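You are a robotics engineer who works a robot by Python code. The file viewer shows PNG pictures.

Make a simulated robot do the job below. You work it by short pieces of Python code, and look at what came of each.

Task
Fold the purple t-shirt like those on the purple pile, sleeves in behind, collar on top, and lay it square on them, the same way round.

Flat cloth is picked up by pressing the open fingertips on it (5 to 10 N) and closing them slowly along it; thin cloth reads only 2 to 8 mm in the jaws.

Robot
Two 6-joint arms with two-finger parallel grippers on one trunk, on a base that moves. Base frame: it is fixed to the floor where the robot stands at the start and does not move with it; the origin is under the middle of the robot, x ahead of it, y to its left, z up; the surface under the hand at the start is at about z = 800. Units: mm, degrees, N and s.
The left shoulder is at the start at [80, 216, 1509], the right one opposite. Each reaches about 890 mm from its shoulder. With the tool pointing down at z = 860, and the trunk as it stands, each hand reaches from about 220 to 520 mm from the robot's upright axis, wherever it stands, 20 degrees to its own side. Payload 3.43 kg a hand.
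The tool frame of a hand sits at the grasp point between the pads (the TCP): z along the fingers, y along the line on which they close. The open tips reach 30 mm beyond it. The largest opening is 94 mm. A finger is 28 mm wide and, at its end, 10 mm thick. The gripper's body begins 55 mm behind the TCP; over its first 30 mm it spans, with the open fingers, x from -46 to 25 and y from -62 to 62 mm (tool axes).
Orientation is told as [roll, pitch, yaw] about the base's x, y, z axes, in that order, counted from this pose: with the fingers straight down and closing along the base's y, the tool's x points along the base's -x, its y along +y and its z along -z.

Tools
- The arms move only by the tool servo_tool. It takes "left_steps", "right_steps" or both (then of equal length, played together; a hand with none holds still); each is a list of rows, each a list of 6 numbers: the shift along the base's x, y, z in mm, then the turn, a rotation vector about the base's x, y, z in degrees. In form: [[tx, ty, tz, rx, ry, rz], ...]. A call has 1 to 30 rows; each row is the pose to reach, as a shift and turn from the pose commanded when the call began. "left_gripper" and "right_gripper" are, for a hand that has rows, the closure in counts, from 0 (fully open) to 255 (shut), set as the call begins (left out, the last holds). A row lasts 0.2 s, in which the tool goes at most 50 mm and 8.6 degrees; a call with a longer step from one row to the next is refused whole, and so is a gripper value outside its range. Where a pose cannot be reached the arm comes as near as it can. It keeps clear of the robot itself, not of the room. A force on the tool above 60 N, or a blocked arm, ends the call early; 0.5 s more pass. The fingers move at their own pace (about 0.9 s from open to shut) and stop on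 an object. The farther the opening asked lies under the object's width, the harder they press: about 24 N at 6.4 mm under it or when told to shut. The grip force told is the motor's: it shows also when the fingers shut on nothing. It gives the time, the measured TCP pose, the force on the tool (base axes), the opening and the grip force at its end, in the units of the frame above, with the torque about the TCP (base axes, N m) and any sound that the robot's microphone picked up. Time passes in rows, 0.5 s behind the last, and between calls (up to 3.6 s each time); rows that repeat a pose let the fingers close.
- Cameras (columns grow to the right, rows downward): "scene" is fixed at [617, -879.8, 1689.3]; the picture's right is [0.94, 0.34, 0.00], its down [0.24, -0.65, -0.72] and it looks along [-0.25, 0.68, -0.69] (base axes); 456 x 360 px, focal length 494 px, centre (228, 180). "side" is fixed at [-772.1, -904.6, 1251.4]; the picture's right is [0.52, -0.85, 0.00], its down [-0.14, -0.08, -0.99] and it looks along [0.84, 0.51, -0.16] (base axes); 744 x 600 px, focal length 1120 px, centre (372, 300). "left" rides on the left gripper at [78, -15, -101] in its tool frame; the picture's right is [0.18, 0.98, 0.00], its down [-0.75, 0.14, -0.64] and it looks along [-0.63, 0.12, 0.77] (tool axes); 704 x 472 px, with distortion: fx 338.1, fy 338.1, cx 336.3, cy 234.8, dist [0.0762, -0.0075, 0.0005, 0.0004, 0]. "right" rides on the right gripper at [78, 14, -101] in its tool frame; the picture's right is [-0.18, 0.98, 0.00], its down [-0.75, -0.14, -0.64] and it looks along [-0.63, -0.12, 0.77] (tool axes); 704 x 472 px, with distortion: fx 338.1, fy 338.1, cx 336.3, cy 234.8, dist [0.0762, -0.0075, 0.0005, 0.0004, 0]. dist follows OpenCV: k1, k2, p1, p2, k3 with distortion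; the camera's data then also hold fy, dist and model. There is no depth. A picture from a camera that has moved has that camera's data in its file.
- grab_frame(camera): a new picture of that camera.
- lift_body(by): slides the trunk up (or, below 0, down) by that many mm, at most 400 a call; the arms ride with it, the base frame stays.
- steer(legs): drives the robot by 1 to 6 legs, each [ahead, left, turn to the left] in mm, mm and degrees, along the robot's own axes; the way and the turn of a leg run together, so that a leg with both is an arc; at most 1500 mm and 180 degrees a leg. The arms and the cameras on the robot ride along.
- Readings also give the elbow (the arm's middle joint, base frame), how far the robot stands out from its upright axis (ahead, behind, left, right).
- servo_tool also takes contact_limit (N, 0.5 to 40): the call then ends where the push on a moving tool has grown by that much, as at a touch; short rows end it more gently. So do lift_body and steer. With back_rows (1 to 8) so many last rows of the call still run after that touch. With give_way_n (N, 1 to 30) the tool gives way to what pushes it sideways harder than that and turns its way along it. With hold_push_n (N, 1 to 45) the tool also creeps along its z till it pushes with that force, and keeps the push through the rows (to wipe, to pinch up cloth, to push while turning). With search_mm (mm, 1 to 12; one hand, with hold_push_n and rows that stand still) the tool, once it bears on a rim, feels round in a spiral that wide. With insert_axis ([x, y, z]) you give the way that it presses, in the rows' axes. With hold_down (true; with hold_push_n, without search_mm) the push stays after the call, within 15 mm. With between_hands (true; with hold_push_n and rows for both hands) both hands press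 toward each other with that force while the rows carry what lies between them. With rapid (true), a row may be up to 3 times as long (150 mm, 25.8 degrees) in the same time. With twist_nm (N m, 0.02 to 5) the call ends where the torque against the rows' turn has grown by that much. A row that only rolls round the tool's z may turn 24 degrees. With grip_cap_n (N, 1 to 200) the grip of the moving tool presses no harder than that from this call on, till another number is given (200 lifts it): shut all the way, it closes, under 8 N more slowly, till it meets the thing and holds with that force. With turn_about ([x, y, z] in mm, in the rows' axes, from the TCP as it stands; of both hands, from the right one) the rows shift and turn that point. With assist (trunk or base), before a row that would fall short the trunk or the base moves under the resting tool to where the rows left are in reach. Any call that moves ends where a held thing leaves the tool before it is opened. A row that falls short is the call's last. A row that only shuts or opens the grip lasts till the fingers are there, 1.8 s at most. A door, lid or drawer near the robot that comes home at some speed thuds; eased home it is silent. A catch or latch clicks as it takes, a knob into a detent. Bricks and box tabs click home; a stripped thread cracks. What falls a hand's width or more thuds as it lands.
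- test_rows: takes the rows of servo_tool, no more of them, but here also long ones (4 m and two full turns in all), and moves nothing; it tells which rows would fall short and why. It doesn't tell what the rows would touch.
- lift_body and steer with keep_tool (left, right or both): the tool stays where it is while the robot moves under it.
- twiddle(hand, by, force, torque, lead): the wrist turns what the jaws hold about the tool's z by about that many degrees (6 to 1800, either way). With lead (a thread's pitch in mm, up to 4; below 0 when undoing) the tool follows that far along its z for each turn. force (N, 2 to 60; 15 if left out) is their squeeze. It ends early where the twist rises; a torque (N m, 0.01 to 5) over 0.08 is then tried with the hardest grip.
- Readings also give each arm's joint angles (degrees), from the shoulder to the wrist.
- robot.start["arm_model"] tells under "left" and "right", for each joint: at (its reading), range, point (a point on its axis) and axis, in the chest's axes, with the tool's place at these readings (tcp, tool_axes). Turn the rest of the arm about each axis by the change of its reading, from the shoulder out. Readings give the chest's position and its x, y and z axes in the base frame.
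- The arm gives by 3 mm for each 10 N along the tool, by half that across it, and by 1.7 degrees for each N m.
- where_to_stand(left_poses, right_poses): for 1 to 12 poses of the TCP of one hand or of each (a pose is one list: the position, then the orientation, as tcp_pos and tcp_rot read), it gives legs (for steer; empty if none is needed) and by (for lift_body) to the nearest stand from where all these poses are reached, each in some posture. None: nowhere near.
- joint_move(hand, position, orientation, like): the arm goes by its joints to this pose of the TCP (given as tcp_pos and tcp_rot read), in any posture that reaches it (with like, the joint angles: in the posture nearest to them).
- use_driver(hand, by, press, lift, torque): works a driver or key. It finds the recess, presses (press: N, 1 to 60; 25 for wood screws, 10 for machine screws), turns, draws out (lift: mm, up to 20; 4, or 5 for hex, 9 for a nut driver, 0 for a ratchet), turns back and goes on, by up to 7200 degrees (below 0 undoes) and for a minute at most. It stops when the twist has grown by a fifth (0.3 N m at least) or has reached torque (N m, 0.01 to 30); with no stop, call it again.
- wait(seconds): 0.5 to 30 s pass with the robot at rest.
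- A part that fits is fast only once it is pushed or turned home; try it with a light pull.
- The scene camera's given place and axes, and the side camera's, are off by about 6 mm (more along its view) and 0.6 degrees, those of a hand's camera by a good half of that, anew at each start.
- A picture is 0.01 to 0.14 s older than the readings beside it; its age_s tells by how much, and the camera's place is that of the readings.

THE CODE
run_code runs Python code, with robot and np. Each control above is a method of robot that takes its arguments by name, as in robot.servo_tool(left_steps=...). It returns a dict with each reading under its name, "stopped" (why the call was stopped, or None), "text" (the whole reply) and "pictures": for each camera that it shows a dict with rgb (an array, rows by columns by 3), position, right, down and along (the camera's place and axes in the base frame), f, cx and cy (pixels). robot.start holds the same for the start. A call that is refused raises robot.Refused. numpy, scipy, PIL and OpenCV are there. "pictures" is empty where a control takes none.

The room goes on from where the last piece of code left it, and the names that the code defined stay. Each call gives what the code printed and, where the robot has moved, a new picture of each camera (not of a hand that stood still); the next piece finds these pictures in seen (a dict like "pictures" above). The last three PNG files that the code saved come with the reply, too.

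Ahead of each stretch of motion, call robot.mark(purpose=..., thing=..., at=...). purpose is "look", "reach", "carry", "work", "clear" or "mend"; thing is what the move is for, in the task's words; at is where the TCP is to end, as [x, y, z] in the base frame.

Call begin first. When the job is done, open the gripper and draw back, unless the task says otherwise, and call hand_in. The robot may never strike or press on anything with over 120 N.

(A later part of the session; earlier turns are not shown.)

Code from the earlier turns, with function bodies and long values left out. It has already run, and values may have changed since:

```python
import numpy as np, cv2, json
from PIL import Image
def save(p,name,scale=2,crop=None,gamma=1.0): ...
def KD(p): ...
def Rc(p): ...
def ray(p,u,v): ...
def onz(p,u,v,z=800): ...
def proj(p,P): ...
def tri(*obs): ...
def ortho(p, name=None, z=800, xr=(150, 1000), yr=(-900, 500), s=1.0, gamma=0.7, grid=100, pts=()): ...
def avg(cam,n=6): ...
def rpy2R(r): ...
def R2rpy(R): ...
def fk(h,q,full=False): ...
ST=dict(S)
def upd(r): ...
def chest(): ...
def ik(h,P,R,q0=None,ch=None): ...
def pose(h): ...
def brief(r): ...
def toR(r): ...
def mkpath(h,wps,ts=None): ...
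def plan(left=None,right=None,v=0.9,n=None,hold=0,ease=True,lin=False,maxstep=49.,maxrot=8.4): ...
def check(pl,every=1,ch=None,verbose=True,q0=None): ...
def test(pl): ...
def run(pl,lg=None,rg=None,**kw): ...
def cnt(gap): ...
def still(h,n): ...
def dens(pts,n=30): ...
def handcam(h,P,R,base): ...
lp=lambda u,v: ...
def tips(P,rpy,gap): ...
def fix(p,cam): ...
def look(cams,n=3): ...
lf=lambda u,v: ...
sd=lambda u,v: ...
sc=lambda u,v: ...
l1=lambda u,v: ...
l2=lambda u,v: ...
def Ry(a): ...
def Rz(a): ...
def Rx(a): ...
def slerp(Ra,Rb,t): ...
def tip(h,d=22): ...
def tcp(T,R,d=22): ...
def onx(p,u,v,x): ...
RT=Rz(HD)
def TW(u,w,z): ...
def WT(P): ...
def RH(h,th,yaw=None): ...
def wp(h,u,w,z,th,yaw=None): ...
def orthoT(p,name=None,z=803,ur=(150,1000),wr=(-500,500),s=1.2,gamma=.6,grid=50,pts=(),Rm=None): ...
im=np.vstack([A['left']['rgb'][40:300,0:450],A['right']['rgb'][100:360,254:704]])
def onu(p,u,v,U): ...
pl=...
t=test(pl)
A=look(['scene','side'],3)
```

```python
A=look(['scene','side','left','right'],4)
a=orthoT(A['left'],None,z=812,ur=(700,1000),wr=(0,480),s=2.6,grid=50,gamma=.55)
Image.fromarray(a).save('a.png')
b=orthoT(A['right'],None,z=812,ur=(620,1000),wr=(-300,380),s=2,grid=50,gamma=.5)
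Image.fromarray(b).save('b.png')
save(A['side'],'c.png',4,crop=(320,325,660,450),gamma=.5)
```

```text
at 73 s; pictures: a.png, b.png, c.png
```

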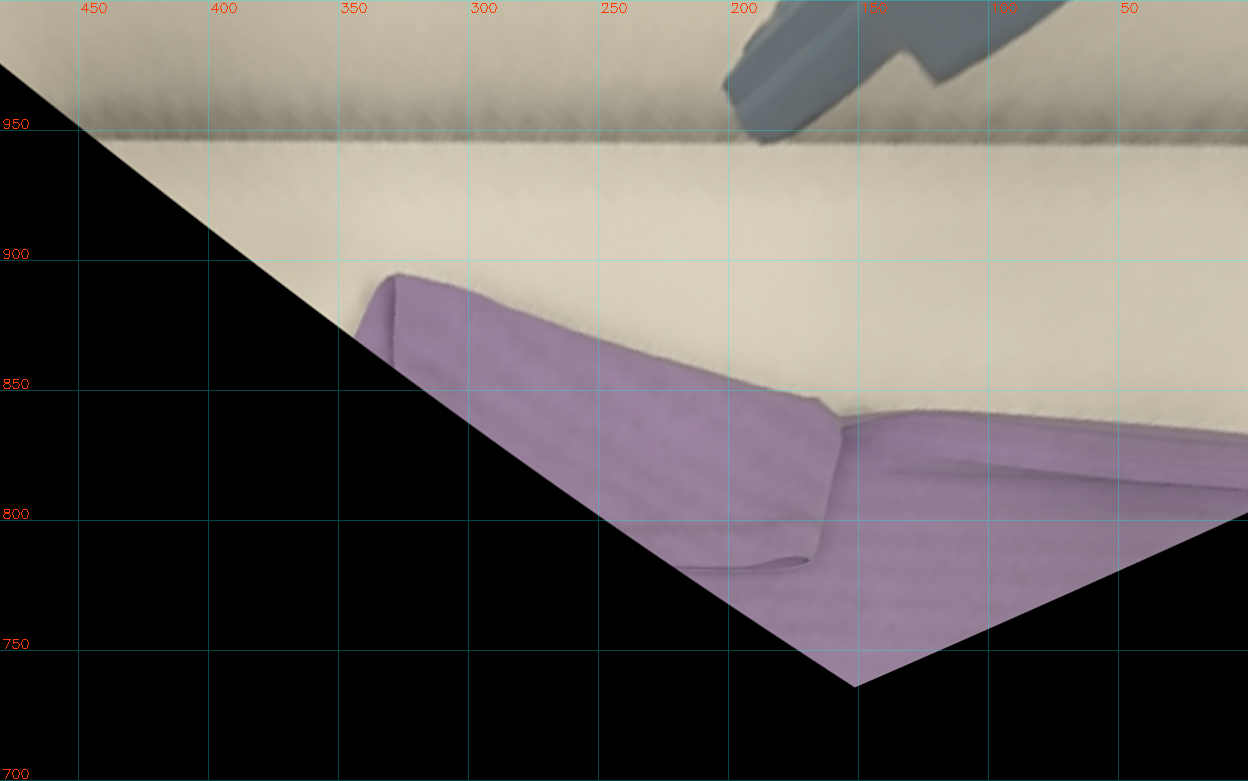

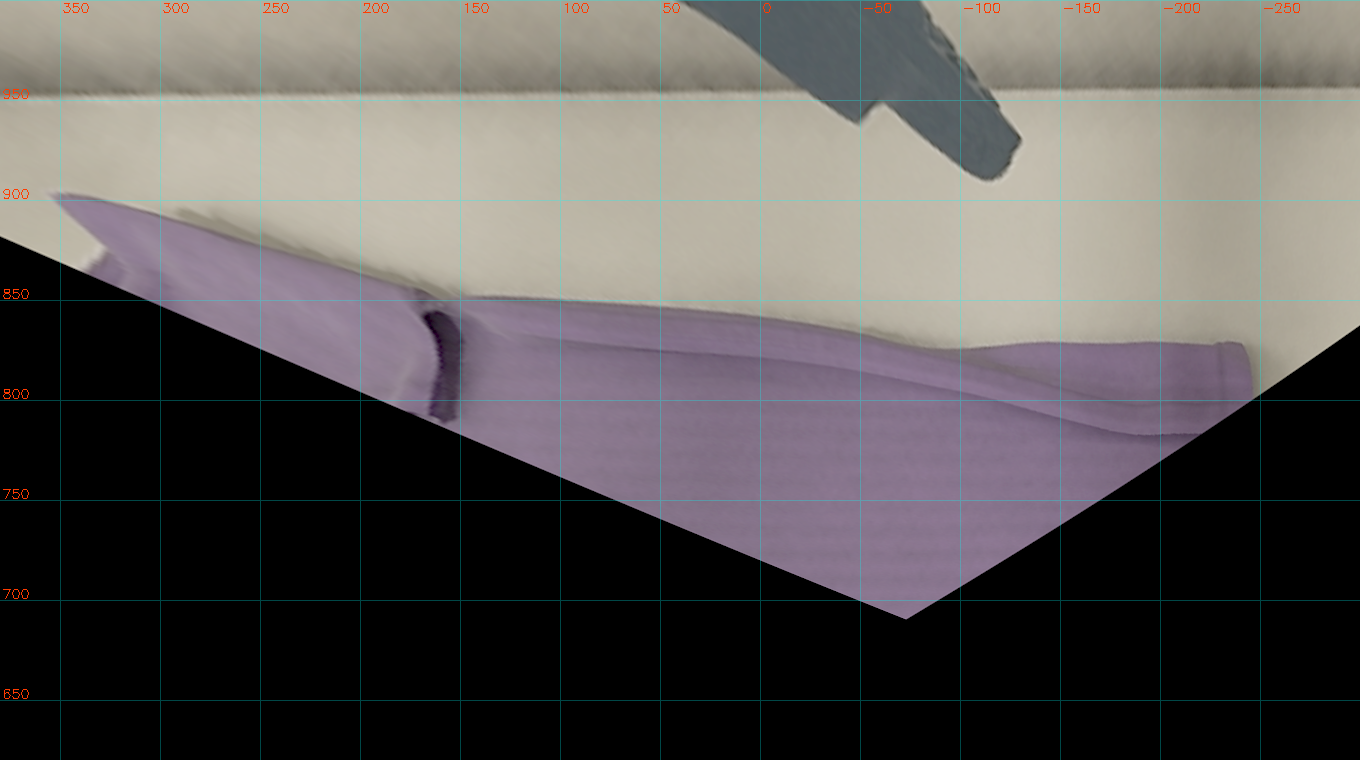

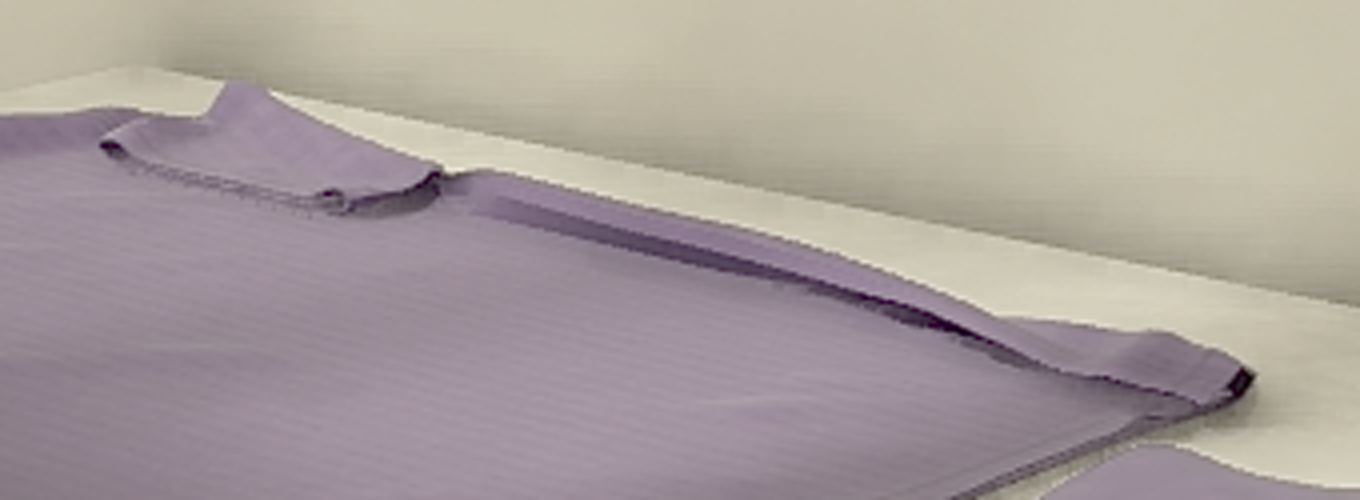

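```python
def wv(h,u,w,z,th=0,yaw=0):
    # tip point (30 mm past the TCP) at u,w,z
    R=RT@Ry(-th)@rpy2R([0,0,yaw]); return (TW(u,w,z)-30*R[:,2],R)
ch=(TW(-10,36,1470),RT)
for h,pts in(('left',[(271,299,800,8,29),(235,300,1000,12,29),(370,300,1030,8,29),(590,300,825,0,29)]),('right',[(388,-225,800,8,0),(295,-225,900,8,0),(470,-225,825,-15,0)])):
    for p_ in pts: print(h,p_,ik(h,*wv(h,*p_),None,ch))
robot.mark(purpose='reach',thing='purple t-shirt near sleeve and hem corner',at=[round(x) for x in TW(388,-225,830)])
r=upd(robot.lift_body(by=170)); brief(r)
pl=plan(left=[wv('left',262,297,885,6,29)],right=[wv('right',378,-225,885,6,0)],v=.9); check(pl); t=test(pl)
if 'short' not in t['text']:
    r=run(pl,lg=cnt(50),rg=cnt(50))
    A=look(['scene','left','right'],3)
    orthoT(A['left'],'a.png',z=806,ur=(200,480),wr=(120,460),s=3,grid=50,gamma=.5)
    orthoT(A['right'],'b.png',z=806,ur=(300,560),wr=(-340,-20),s=3,grid=50,gamma=.5)
    orthoT(A['scene'],'c.png',z=806,grid=100)
```

```text
left (271, 299, 800, 8, 29) (array([ 15.7, -26.7,   0. , 105.6,   2.3, -71.3,  12.7]), 0.0)
left (235, 300, 1000, 12, 29) (array([ 22.6, -36.4,   0. , 146.3,   4.6, -98.8,   7.6]), 0.0)
left (370, 300, 1030, 8, 29) (array([  10.2,   -8.5,    0. ,  133.4,    1.6, -115. ,   19.6]), 8.0)
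left (590, 300, 825, 0, 29) (array([  5.3,  33.1,   0. ,  40.2,  -0. , -73.3,  23.7]), 0.0)
right (388, -225, 800, 8, 0) (array([  9. ,  -9.3,   0. ,  92.6,   1.3, -75.4,  -9.3]), 0.0)
right (295, -225, 900, 8, 0) (array([ 13.3, -25.4,   0. , 123.1,   1.8, -89.9, -13.2]), 0.0)
right (470, -225, 825, -15, 0) (array([  5.6,  19.6,   0. ,  60.9,  -1.5, -95.4,  -5.6]), 0.0)
t 75.6 stopped: None
  left [807.1, 138.3, 1197.3] [23.9, -25.8, -58.0] F [0.8, -0.5, -0.8] gap 50.5 gf 0.2 q [5.2, 45.0, 0.0, 75.0, 3.3, -85.5, -44.9]
  right [670.2, -395.1, 1188.1] [-20.3, -22.5, 31.4] F [-2.7, -0.2, -1.4] gap 50.5 gf 0.0 q [6.8, 43.7, 0.0, 77.5, 3.1, -91.4, -45.1]
  chest [-1.2, 37.0, 1469.5] [1.6, 36.8, -12.0]
left rows 14 max err 0.0 at 0 qend [ 14.2 -29.2   0.  122.9   1.5 -87.9  14.2] max dq 8.0
right rows 14 max err 0.0 at 0 qend [  9.9 -11.3   0.  110.1   1.  -92.8  -9.2] max dq 5.0
every row is in reach
t 79.5 stopped: None
  left [316.0, 234.1, 915.6] [-2.9, -5.5, 16.3] F [0.5, -0.9, -0.1] gap 50.5 gf 0.1 q [14.3, -29.5, 0.0, 123.2, 1.5, -87.7, 13.9]
  right [317.5, -299.8, 914.8] [0.1, -6.1, -12.3] F [-1.4, -0.2, 0.5] gap 50.5 gf 0.1 q [9.8, -11.4, 0.0, 110.1, 1.1, -92.8, -9.3]
  chest [-1.6, 37.1, 1469.6] [1.6, 36.8, -12.0]
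  wall 2.7
at 80 s; pictures: scene, right, left, side, a.png, b.png, c.png
```

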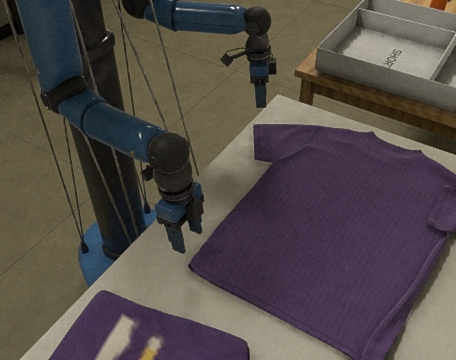

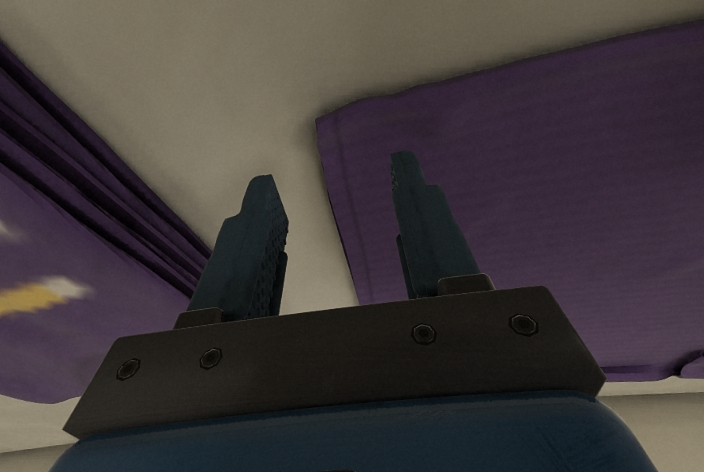

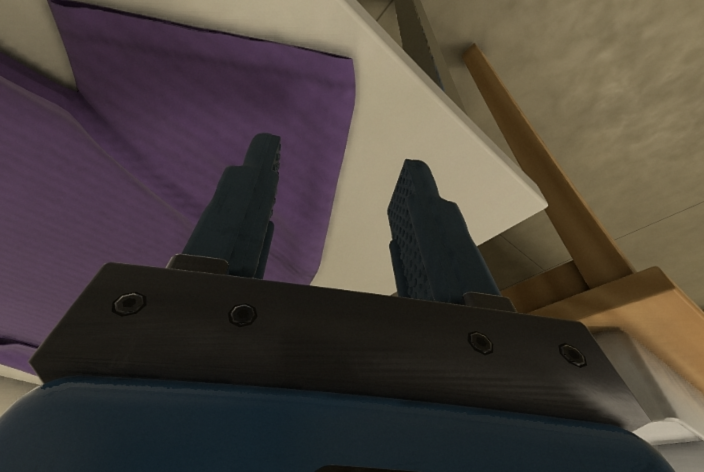

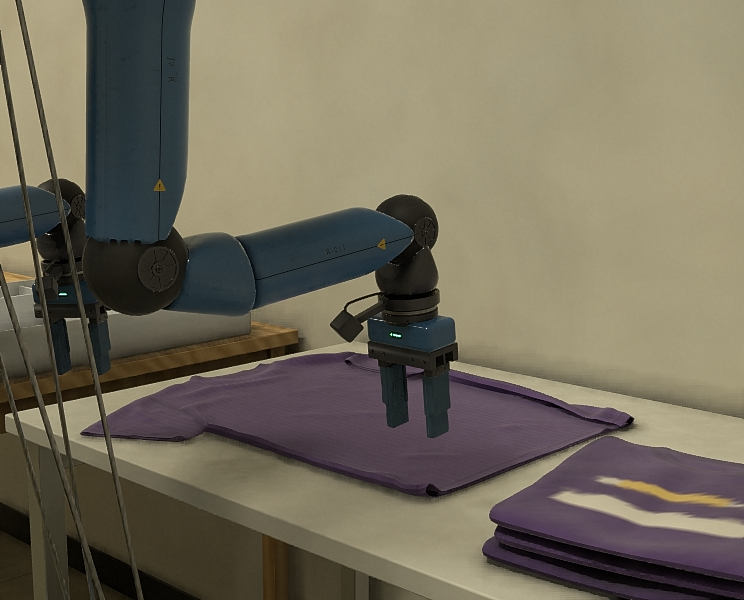

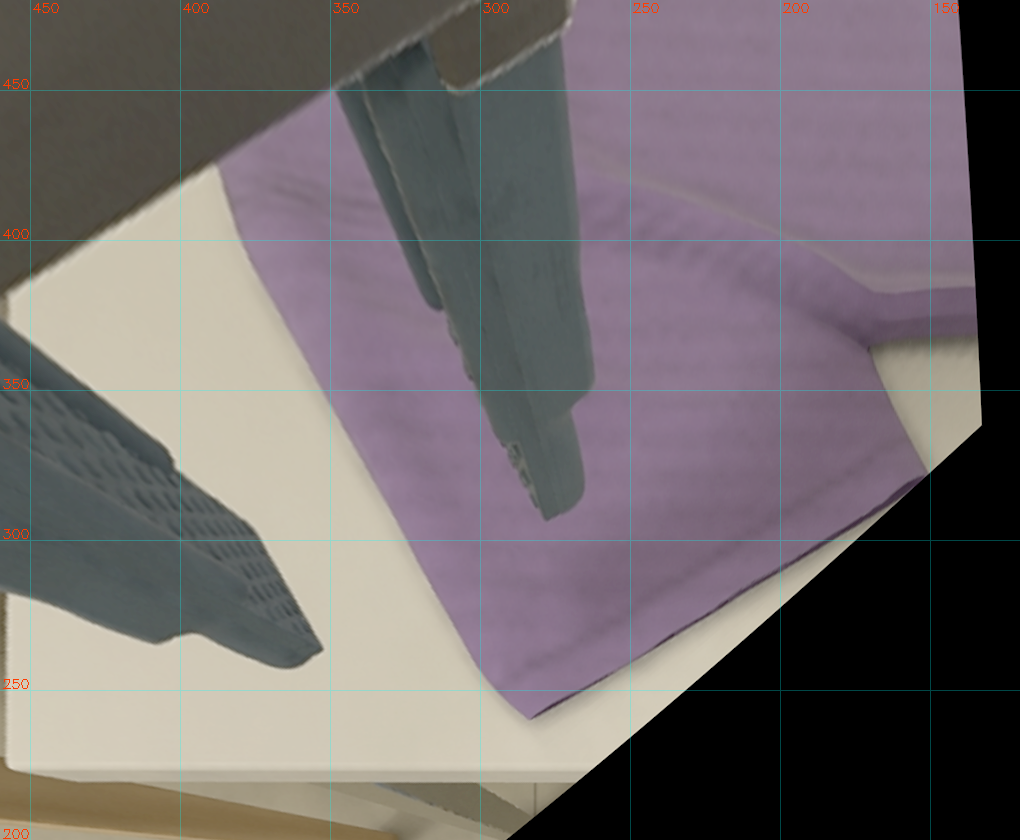

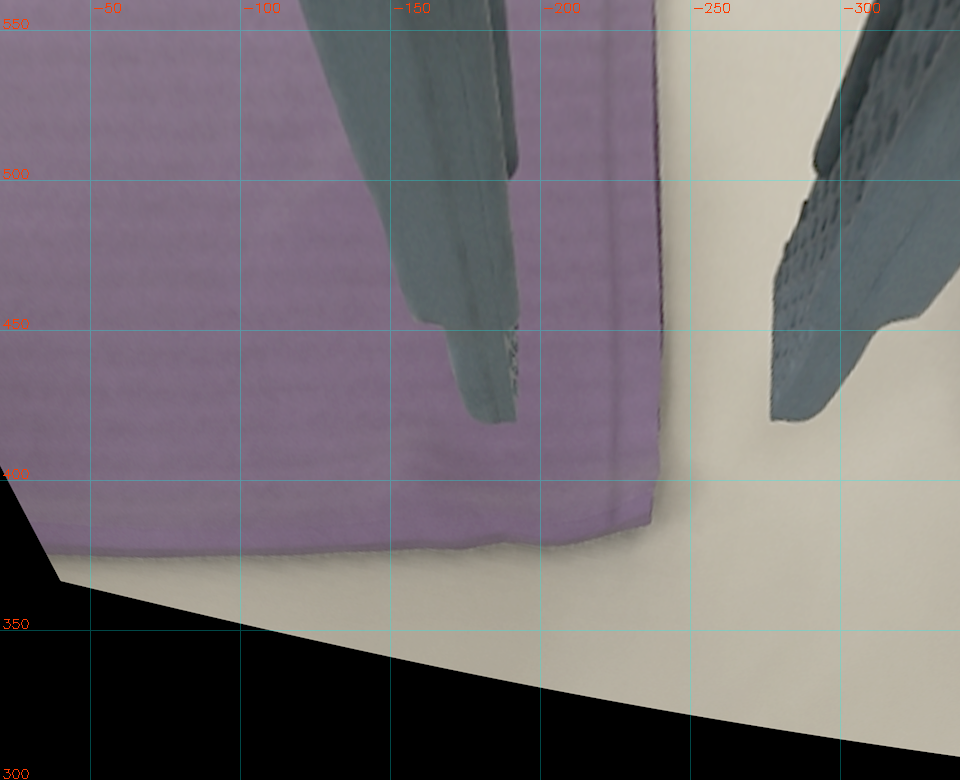

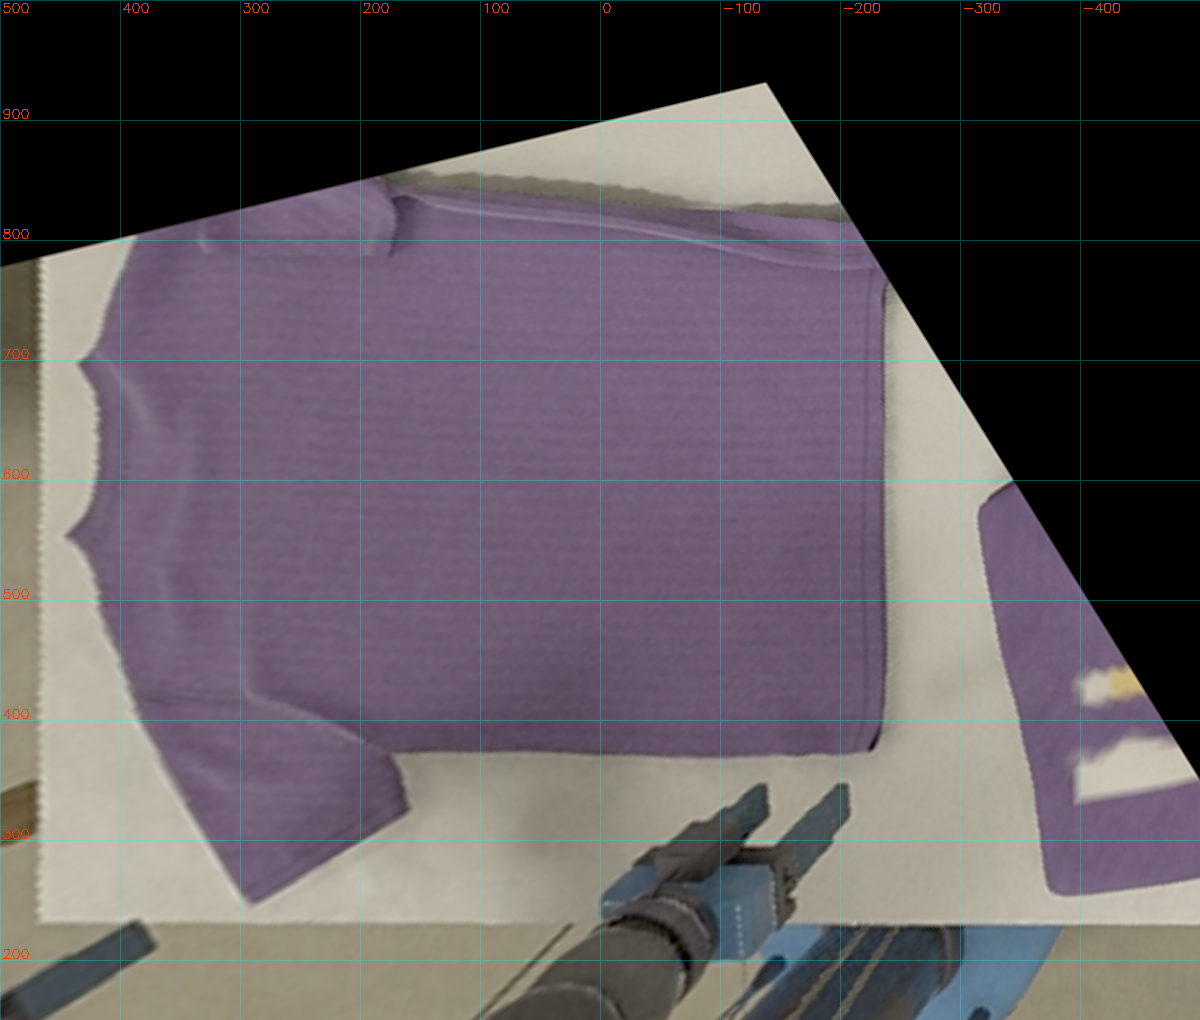

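```python
pl=plan(left=[wv('left',270,298,809,0,29)],right=[wv('right',391,-228,809,0,0)],v=.6); check(pl)
r=run(pl)
both=lambda n:{**still('left',n),**still('right',n)}
r=run(both(5),hold_push_n=6)
print(r['text'])
```

```text
left rows 4 max err 0.0 at 0 qend [ 12.2 -22.3   0.  105.1  -0.  -82.8  16.3] max dq 6.0
right rows 4 max err 0.0 at 0 qend [  9.3  -4.5   0.   90.    0.  -85.5  -8.8] max dq 7.0
t 80.8 stopped: None
  left [328.4, 232.8, 838.9] [-0.1, 0.2, 16.7] F [-0.8, -0.8, 2.3] gap 50.5 gf 0.1 q [12.4, -22.2, 0.0, 105.1, 0.1, -83.1, 16.2]
  right [332.3, -307.1, 838.4] [-0.2, 0.3, -12.8] F [0.3, -0.7, -0.7] gap 50.5 gf 0.0 q [9.2, -4.3, 0.0, 89.8, -0.2, -85.7, -8.3]
  chest [-1.9, 37.2, 1469.6] [1.7, 36.8, -12.0]
  wall 7.8
t 82.2 stopped: None
  left [328.2, 233.3, 835.2] [-0.2, 0.1, 16.7] F [0.2, -0.6, 0.7] gap 50.5 gf 0.0 q [12.5, -22.1, 0.0, 104.3, 0.2, -82.3, 16.1]
  right [332.5, -307.2, 832.6] [0.1, 0.1, -12.8] F [-0.7, -0.6, 5.6] gap 50.5 gf 0.0 q [9.4, -4.1, 0.0, 88.4, 0.1, -84.5, -8.5]
  chest [-2.4, 37.7, 1469.6] [1.6, 36.8, -12.0]
  wall 23.4
clock: 82.2
left_tcp_pos: [328.2, 233.3, 835.2]
left_tcp_rot: [-0.2, 0.1, 16.7]
left_force: [0.2, -0.6, 0.7]
left_mean force: [-0.29, 0.08, 1.72]
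left_torque: [0.23, 0.11, 0.03]
left_finger_gap: 50.5
left_grip_force: 0.0
left_joint angles: [12.5, -22.1, 0.0, 104.3, 0.2, -82.3, 16.1]
left_elbow: [19.0, 231.0, 1120.0]
right_tcp_pos: [332.5, -307.2, 832.6]
right_tcp_rot: [0.1, 0.1, -12.8]
right_force: [-0.7, -0.6, 5.6]
right_mean force: [-0.3, -0.14, 2.69]
right_torque: [0.18, 0.15, 0.03]
right_finger_gap: 50.5
right_grip_force: 0.0
right_joint angles: [9.4, -4.1, 0.0, 88.4, 0.1, -84.5, -8.5]
right_elbow: [42.0, -194.0, 1106.0]
left joints allow a turn about the tool's z of: [180.0, -150.0]
right joints allow a turn about the tool's z of: [180.0, -160.0]
trunk travel left (down, up): [-802.0, 38.0]
robot x, y, heading: [1.6, 36.8, -12.0]
stands out: [440.0, 390.0, 350.0, 340.0]
chest position: [-2.4, 37.7, 1469.6]
chest axes: [[0.9784, -0.2066, 0.0004], [0.2066, 0.9784, -0.0003], [-0.0003, 0.0004, 1.0]]
at 82 s; pictures: scene, right, left, side
```

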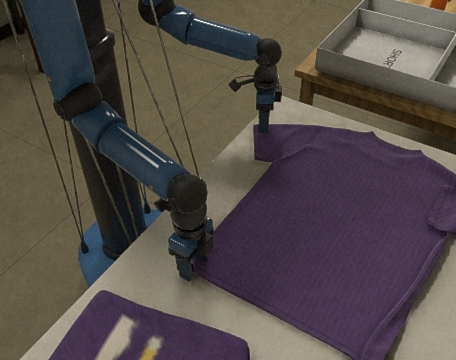

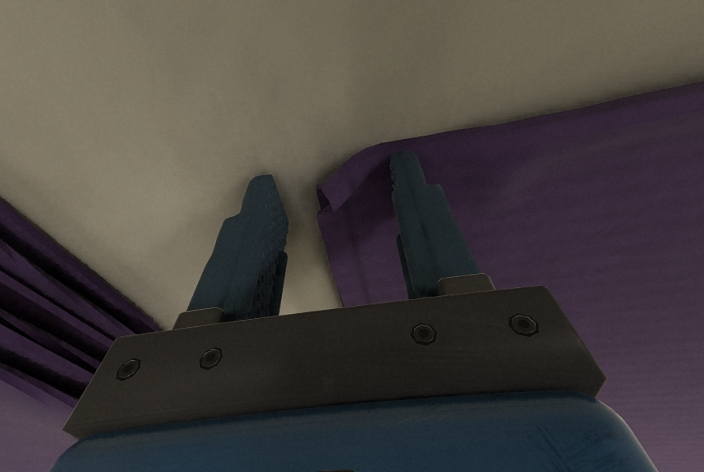

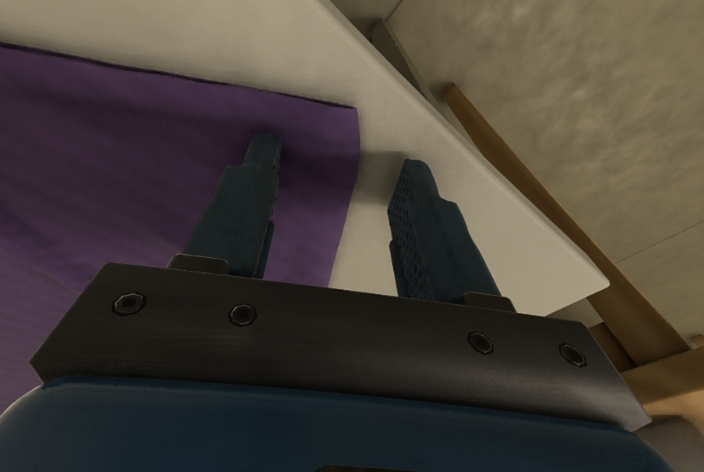

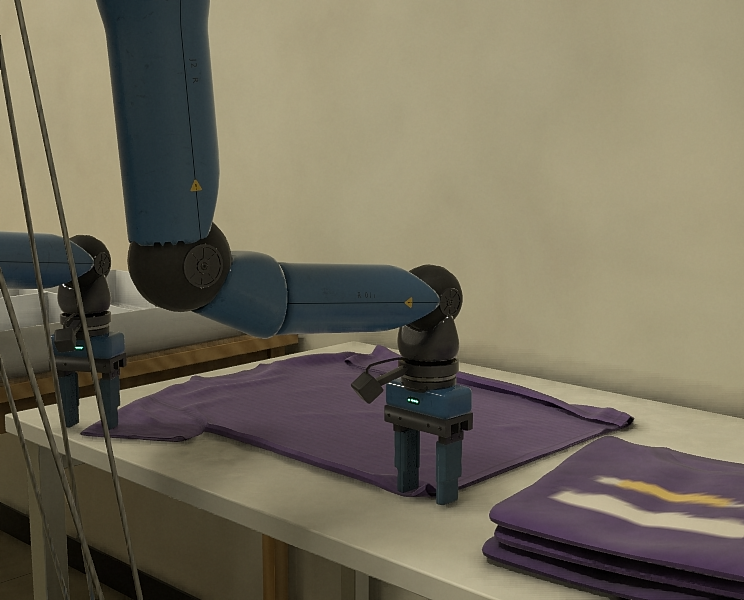

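```python
r=run({'left_steps':[[0,0,-1.5,0,0,0],[0,0,-2.5,0,0,0],[0,0,-2.5,0,0,0],[0,0,-2.5,0,0,0]]},hold_push_n=6)
if ST['left_force'][2]>3.5:
    r=run(both(6),lg=255,rg=255,hold_push_n=6)
```

```text
t 83.2 stopped: None
  left [328.3, 232.9, 831.6] [-0.3, 0.1, 16.7] F [-0.6, 0.9, 5.2] gap 50.5 gf 0.0 q [12.5, -21.9, 0.0, 103.5, 0.3, -81.6, 16.0]
  right [332.6, -307.2, 832.6] [0.1, 0.1, -12.8] F [-0.7, -0.6, 6.4] gap 50.5 gf 0.1 q [9.4, -4.0, 0.0, 88.4, 0.1, -84.5, -8.5]
  chest [-2.8, 37.6, 1469.6] [1.6, 36.8, -12.0]
  wall 15.7
t 85.7 stopped: None
  left [328.5, 232.2, 831.8] [0.1, -0.1, 16.7] F [0.7, -0.1, 5.3] gap 3.2 gf 24.4 q [12.0, -21.9, 0.0, 103.6, -0.1, -81.6, 16.6]
  right [332.6, -307.2, 832.6] [0.1, -0.1, -12.8] F [-0.4, 0.6, 5.6] gap 3.0 gf 24.2 q [9.4, -4.2, 0.0, 88.6, 0.2, -84.3, -8.6]
  chest [-2.6, 37.4, 1469.6] [1.7, 36.7, -12.0]
  wall 45.5
at 86 s; pictures: scene, right, left, side
```

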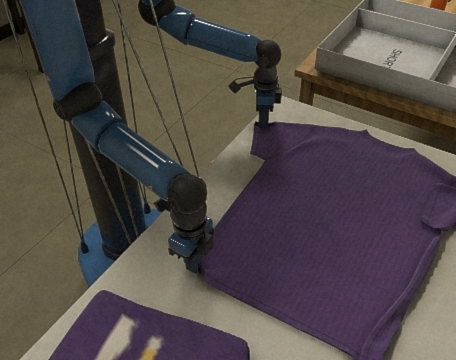

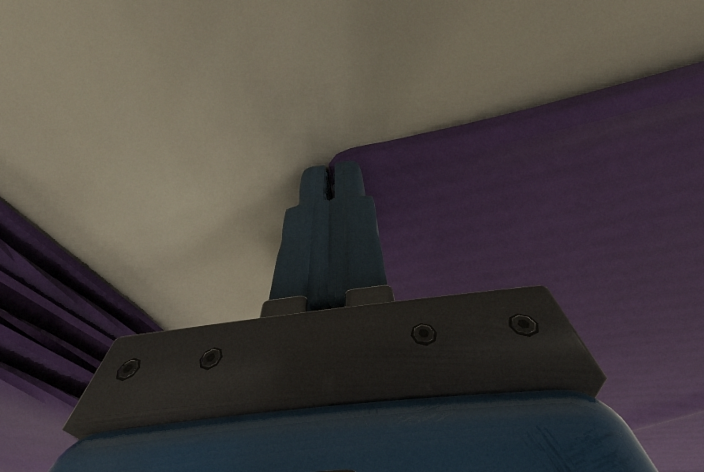

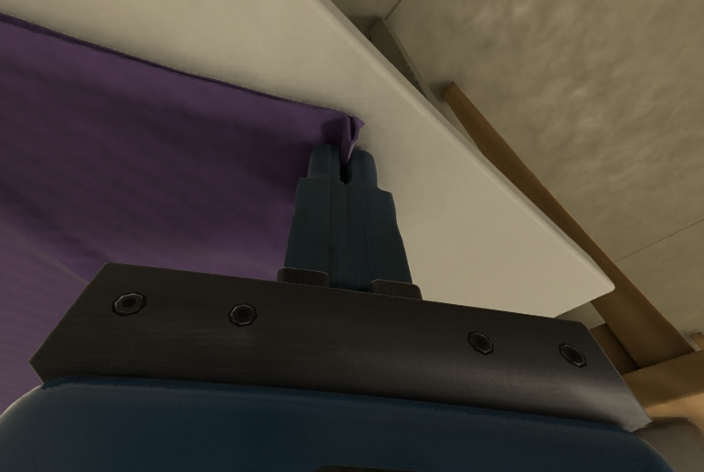

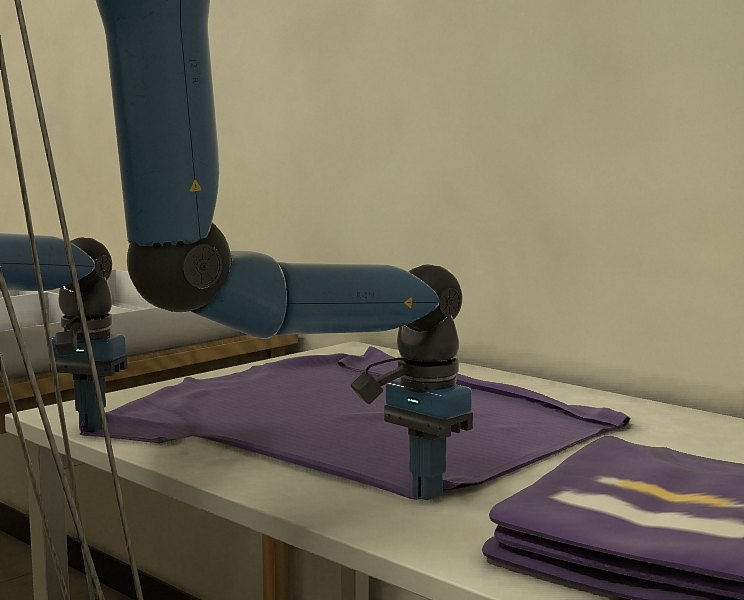

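```python
A=look(['scene'],3)
orthoT(A['scene'],'c.png',z=806,grid=100)
for h in('left','right'): print(WT(tip(h,30)))
```

```text
[270.5 297.9 801.8]
[ 391.3 -227.9  802.6]
at 86 s; pictures: c.png
```

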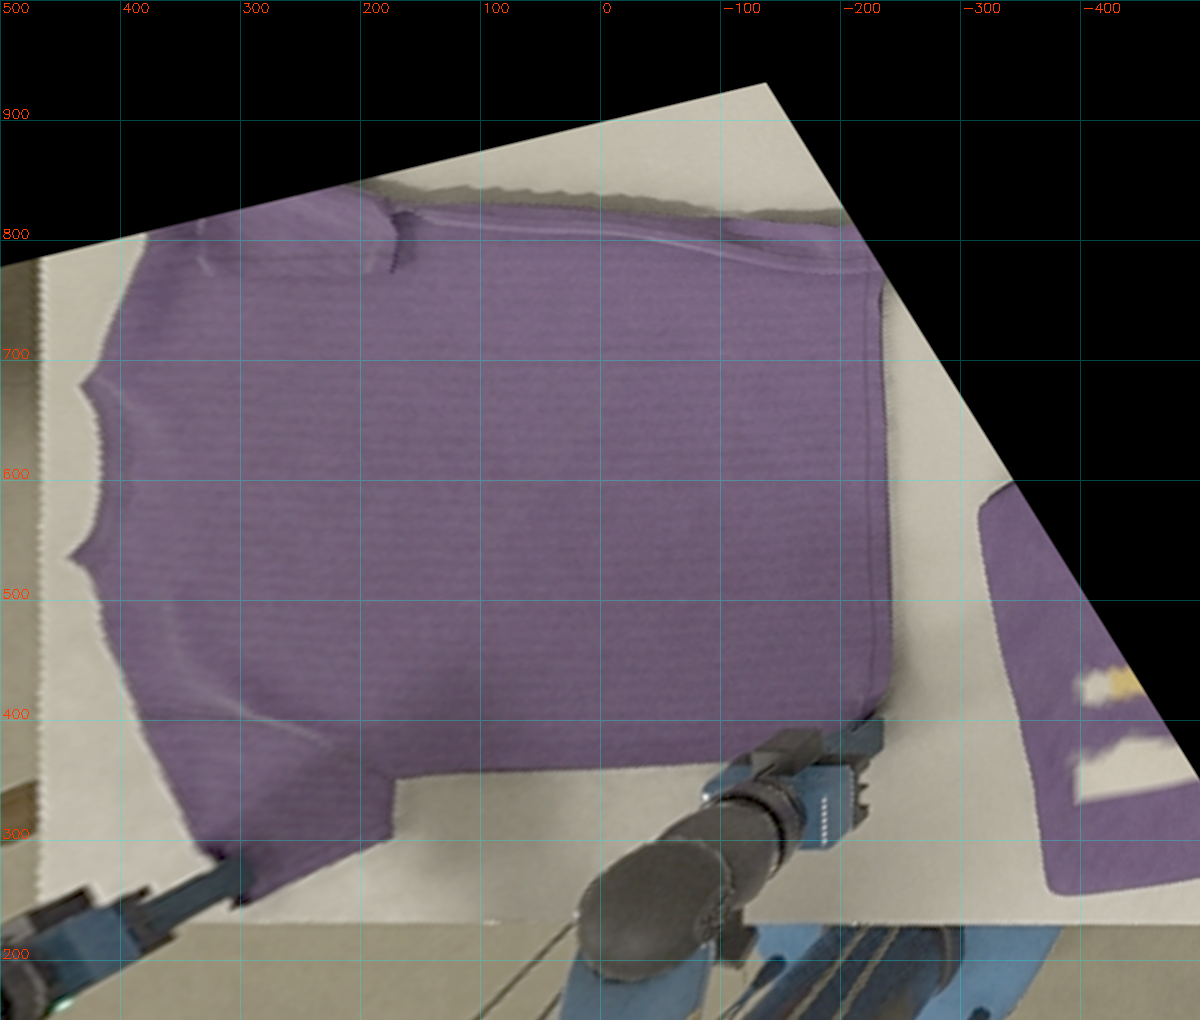

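```python
pl=plan(left=[wv('left',268,290,835,0,29),wv('left',235,288,875,0,29),wv('left',195,288,890,0,29)],right=[wv('right',380,-220,828,3,0),wv('right',335,-218,848,6,0),wv('right',280,-218,855,8,0)],v=.45); check(pl); t=test(pl)
if 'short' not in t['text']:
    robot.mark(purpose='work',thing='purple t-shirt near side',at=[round(x) for x in TW(276,-218,885)])
    r=run(pl)
    A=look(['scene'],3)
    orthoT(A['scene'],'c.png',z=806,grid=100)
```

```text
left rows 8 max err 0.0 at 0 qend [ 15.  -36.4   0.  127.5  -0.  -91.   13.4] max dq 5.0
right rows 8 max err 0.0 at 0 qend [ 13.1 -27.8   0.  116.5   1.8 -80.9 -12.7] max dq 5.0
left hand would fall short: row 8 (row 8: the arm would meet the robot's body; short by 5.0 mm and 0.0 degrees; no clear posture reaches the last pose from here; it does with the base 0.0 mm ahead and 100.0 to the left; it does with the tool turned by [7.0, 13.0, 0.0] degrees about the base axes; with assist the robot looks for a place from which the rows are in reach)
at 86 s; pictures: scene, side
```

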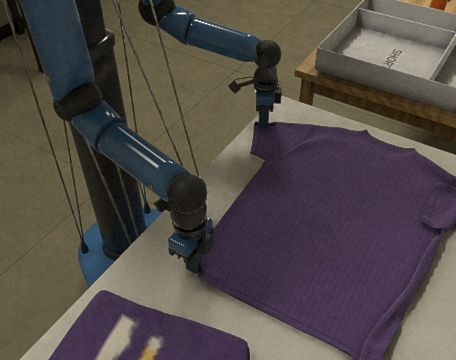

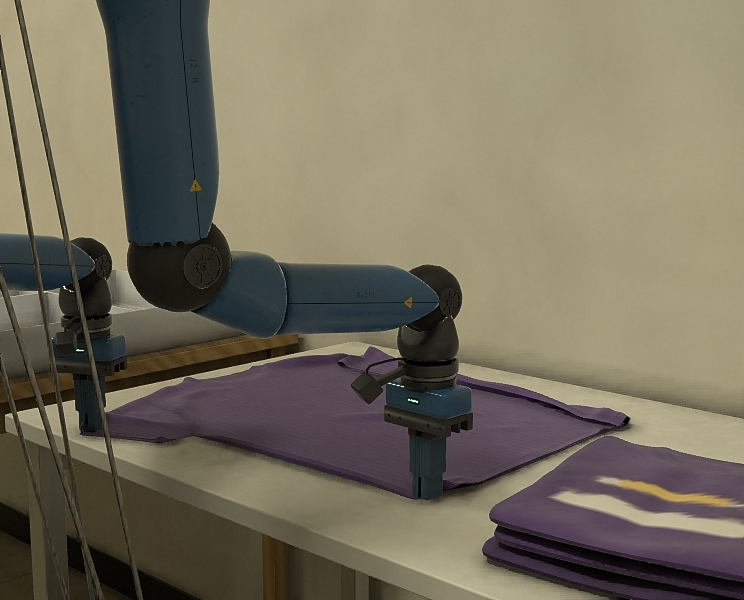

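```python
pl=plan(left=[wv('left',268,290,835,-2,29),wv('left',235,288,870,-7,29),wv('left',192,288,882,-12,29)],right=[wv('right',380,-220,828,0,0),wv('right',335,-218,848,0,0),wv('right',280,-218,855,0,0)],v=.45); check(pl); t=test(pl)
if 'short' not in t['text']:
    robot.mark(purpose='work',thing='purple t-shirt near side',at=[round(x) for x in TW(280,-218,885)])
    r=run(pl)
    A=look(['scene'],3)
    orthoT(A['scene'],'c.png',z=806,grid=100)
```

```text
left rows 8 max err 0.0 at 0 qend [  11.   -28.7    0.   121.3   -2.5 -104.4   17. ] max dq 5.0
right rows 8 max err 0.0 at 0 qend [ 11.2 -22.8   0.  113.7   0.  -91.  -10.6] max dq 5.0
every row is in reach
t 87.7 stopped: None
  left [255.9, 238.3, 908.9] [6.0, 10.7, 17.2] F [1.2, -0.8, -1.3] gap 3.0 gf 24.3 q [11.0, -28.7, 0.0, 120.9, -2.5, -104.2, 17.2]
  right [226.1, -273.7, 882.2] [-0.2, 0.3, -12.3] F [0.1, 0.4, -1.5] gap 3.0 gf 23.9 q [11.1, -22.7, 0.0, 113.3, -0.3, -90.9, -10.7]
  chest [-1.6, 37.2, 1469.6] [1.7, 36.8, -12.0]
  wall 42.8
at 88 s; pictures: scene, right, left, side, c.png
```

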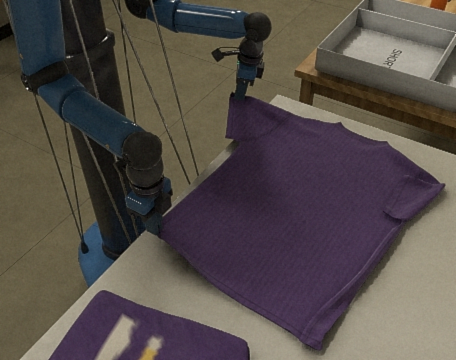

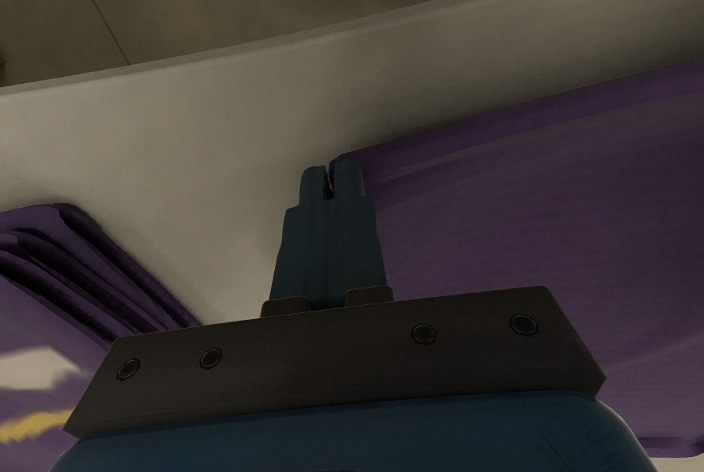

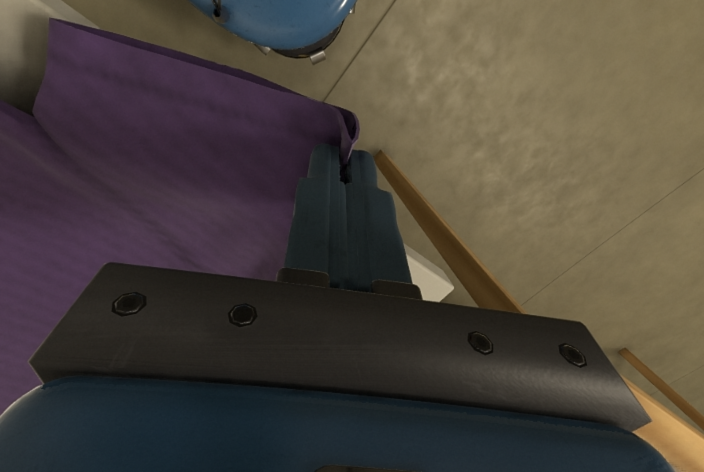

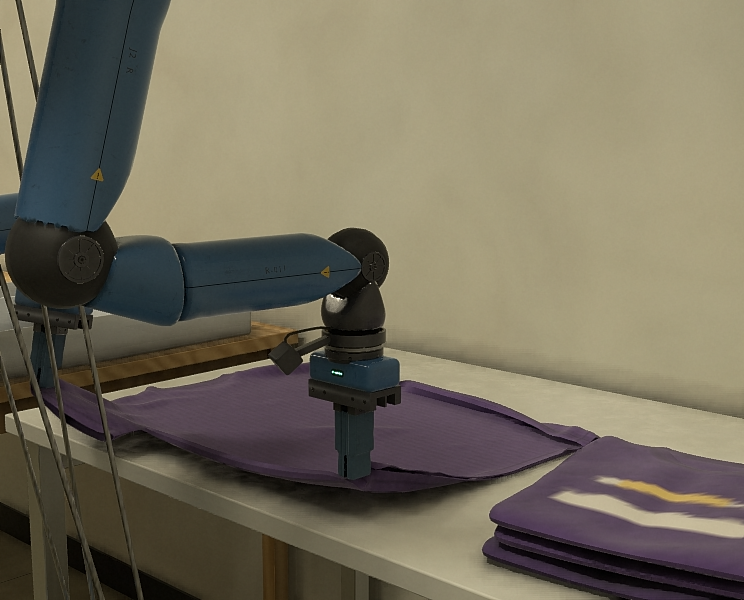

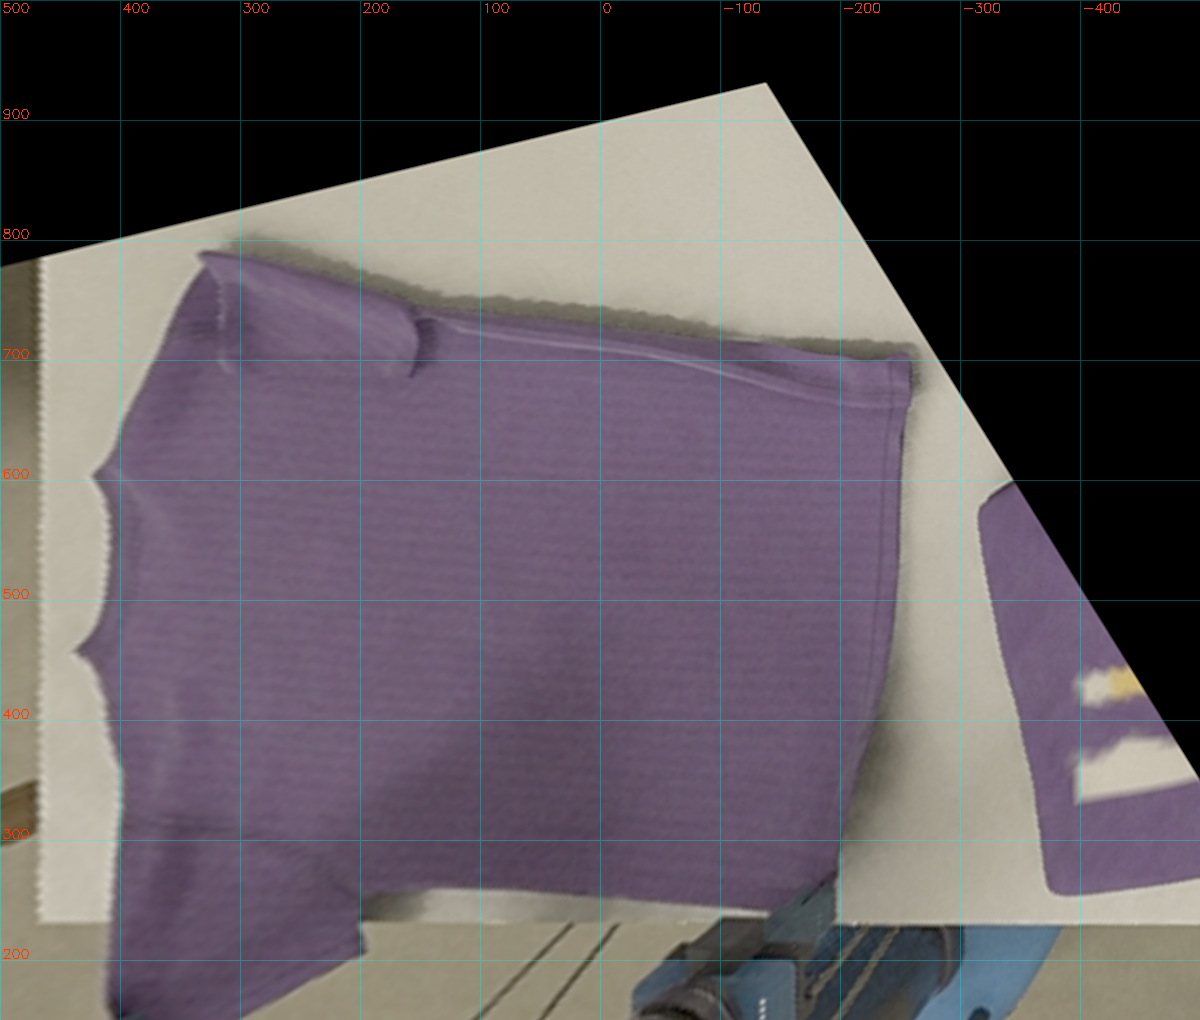

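```python
pl=plan(left=[wv('left',265,280,940,-2,55),wv('left',390,274,980,7,85),wv('left',510,272,925,4,105),wv('left',582,270,832,0,118)],
        right=[wv('right',325,-217,872,0,-35),wv('right',378,-216,882,0,-70),wv('right',425,-216,862,0,-95),wv('right',452,-216,826,-4,-108)],v=.7); check(pl); t=test(pl)
if 'short' not in t['text']:
    robot.mark(purpose='work',thing='purple t-shirt near side',at=[round(x) for x in TW(454,-216,856)])
    r=run(pl)
    A=look(['scene'],3)
    orthoT(A['scene'],'c.png',z=810,grid=100)
```

```text
left rows 21 max err 0.0 at 0 qend [  1.4  30.    0.   47.1  -0.  -77.  116. ] max dq 13.0
right rows 21 max err 0.0 at 0 qend [  5.9   7.3   0.   79.5  -0.4 -90.8 102.6] max dq 6.0
every row is in reach
t 92.8 stopped: None
  left [626.1, 138.0, 862.2] [-0.4, -0.1, 105.4] F [-1.2, -1.3, 0.3] gap 3.0 gf 24.4 q [1.3, 29.5, 0.0, 47.9, -0.3, -77.2, 116.1]
  right [396.0, -308.6, 856.4] [-3.6, -1.5, -120.5] F [0.1, 0.5, 0.3] gap 2.8 gf 24.1 q [5.7, 7.1, 0.0, 79.9, -0.7, -90.8, 103.0]
  chest [-1.8, 37.2, 1469.6] [1.6, 36.8, -12.0]
  wall 103.1
at 93 s; pictures: scene, right, left, side, c.png
```

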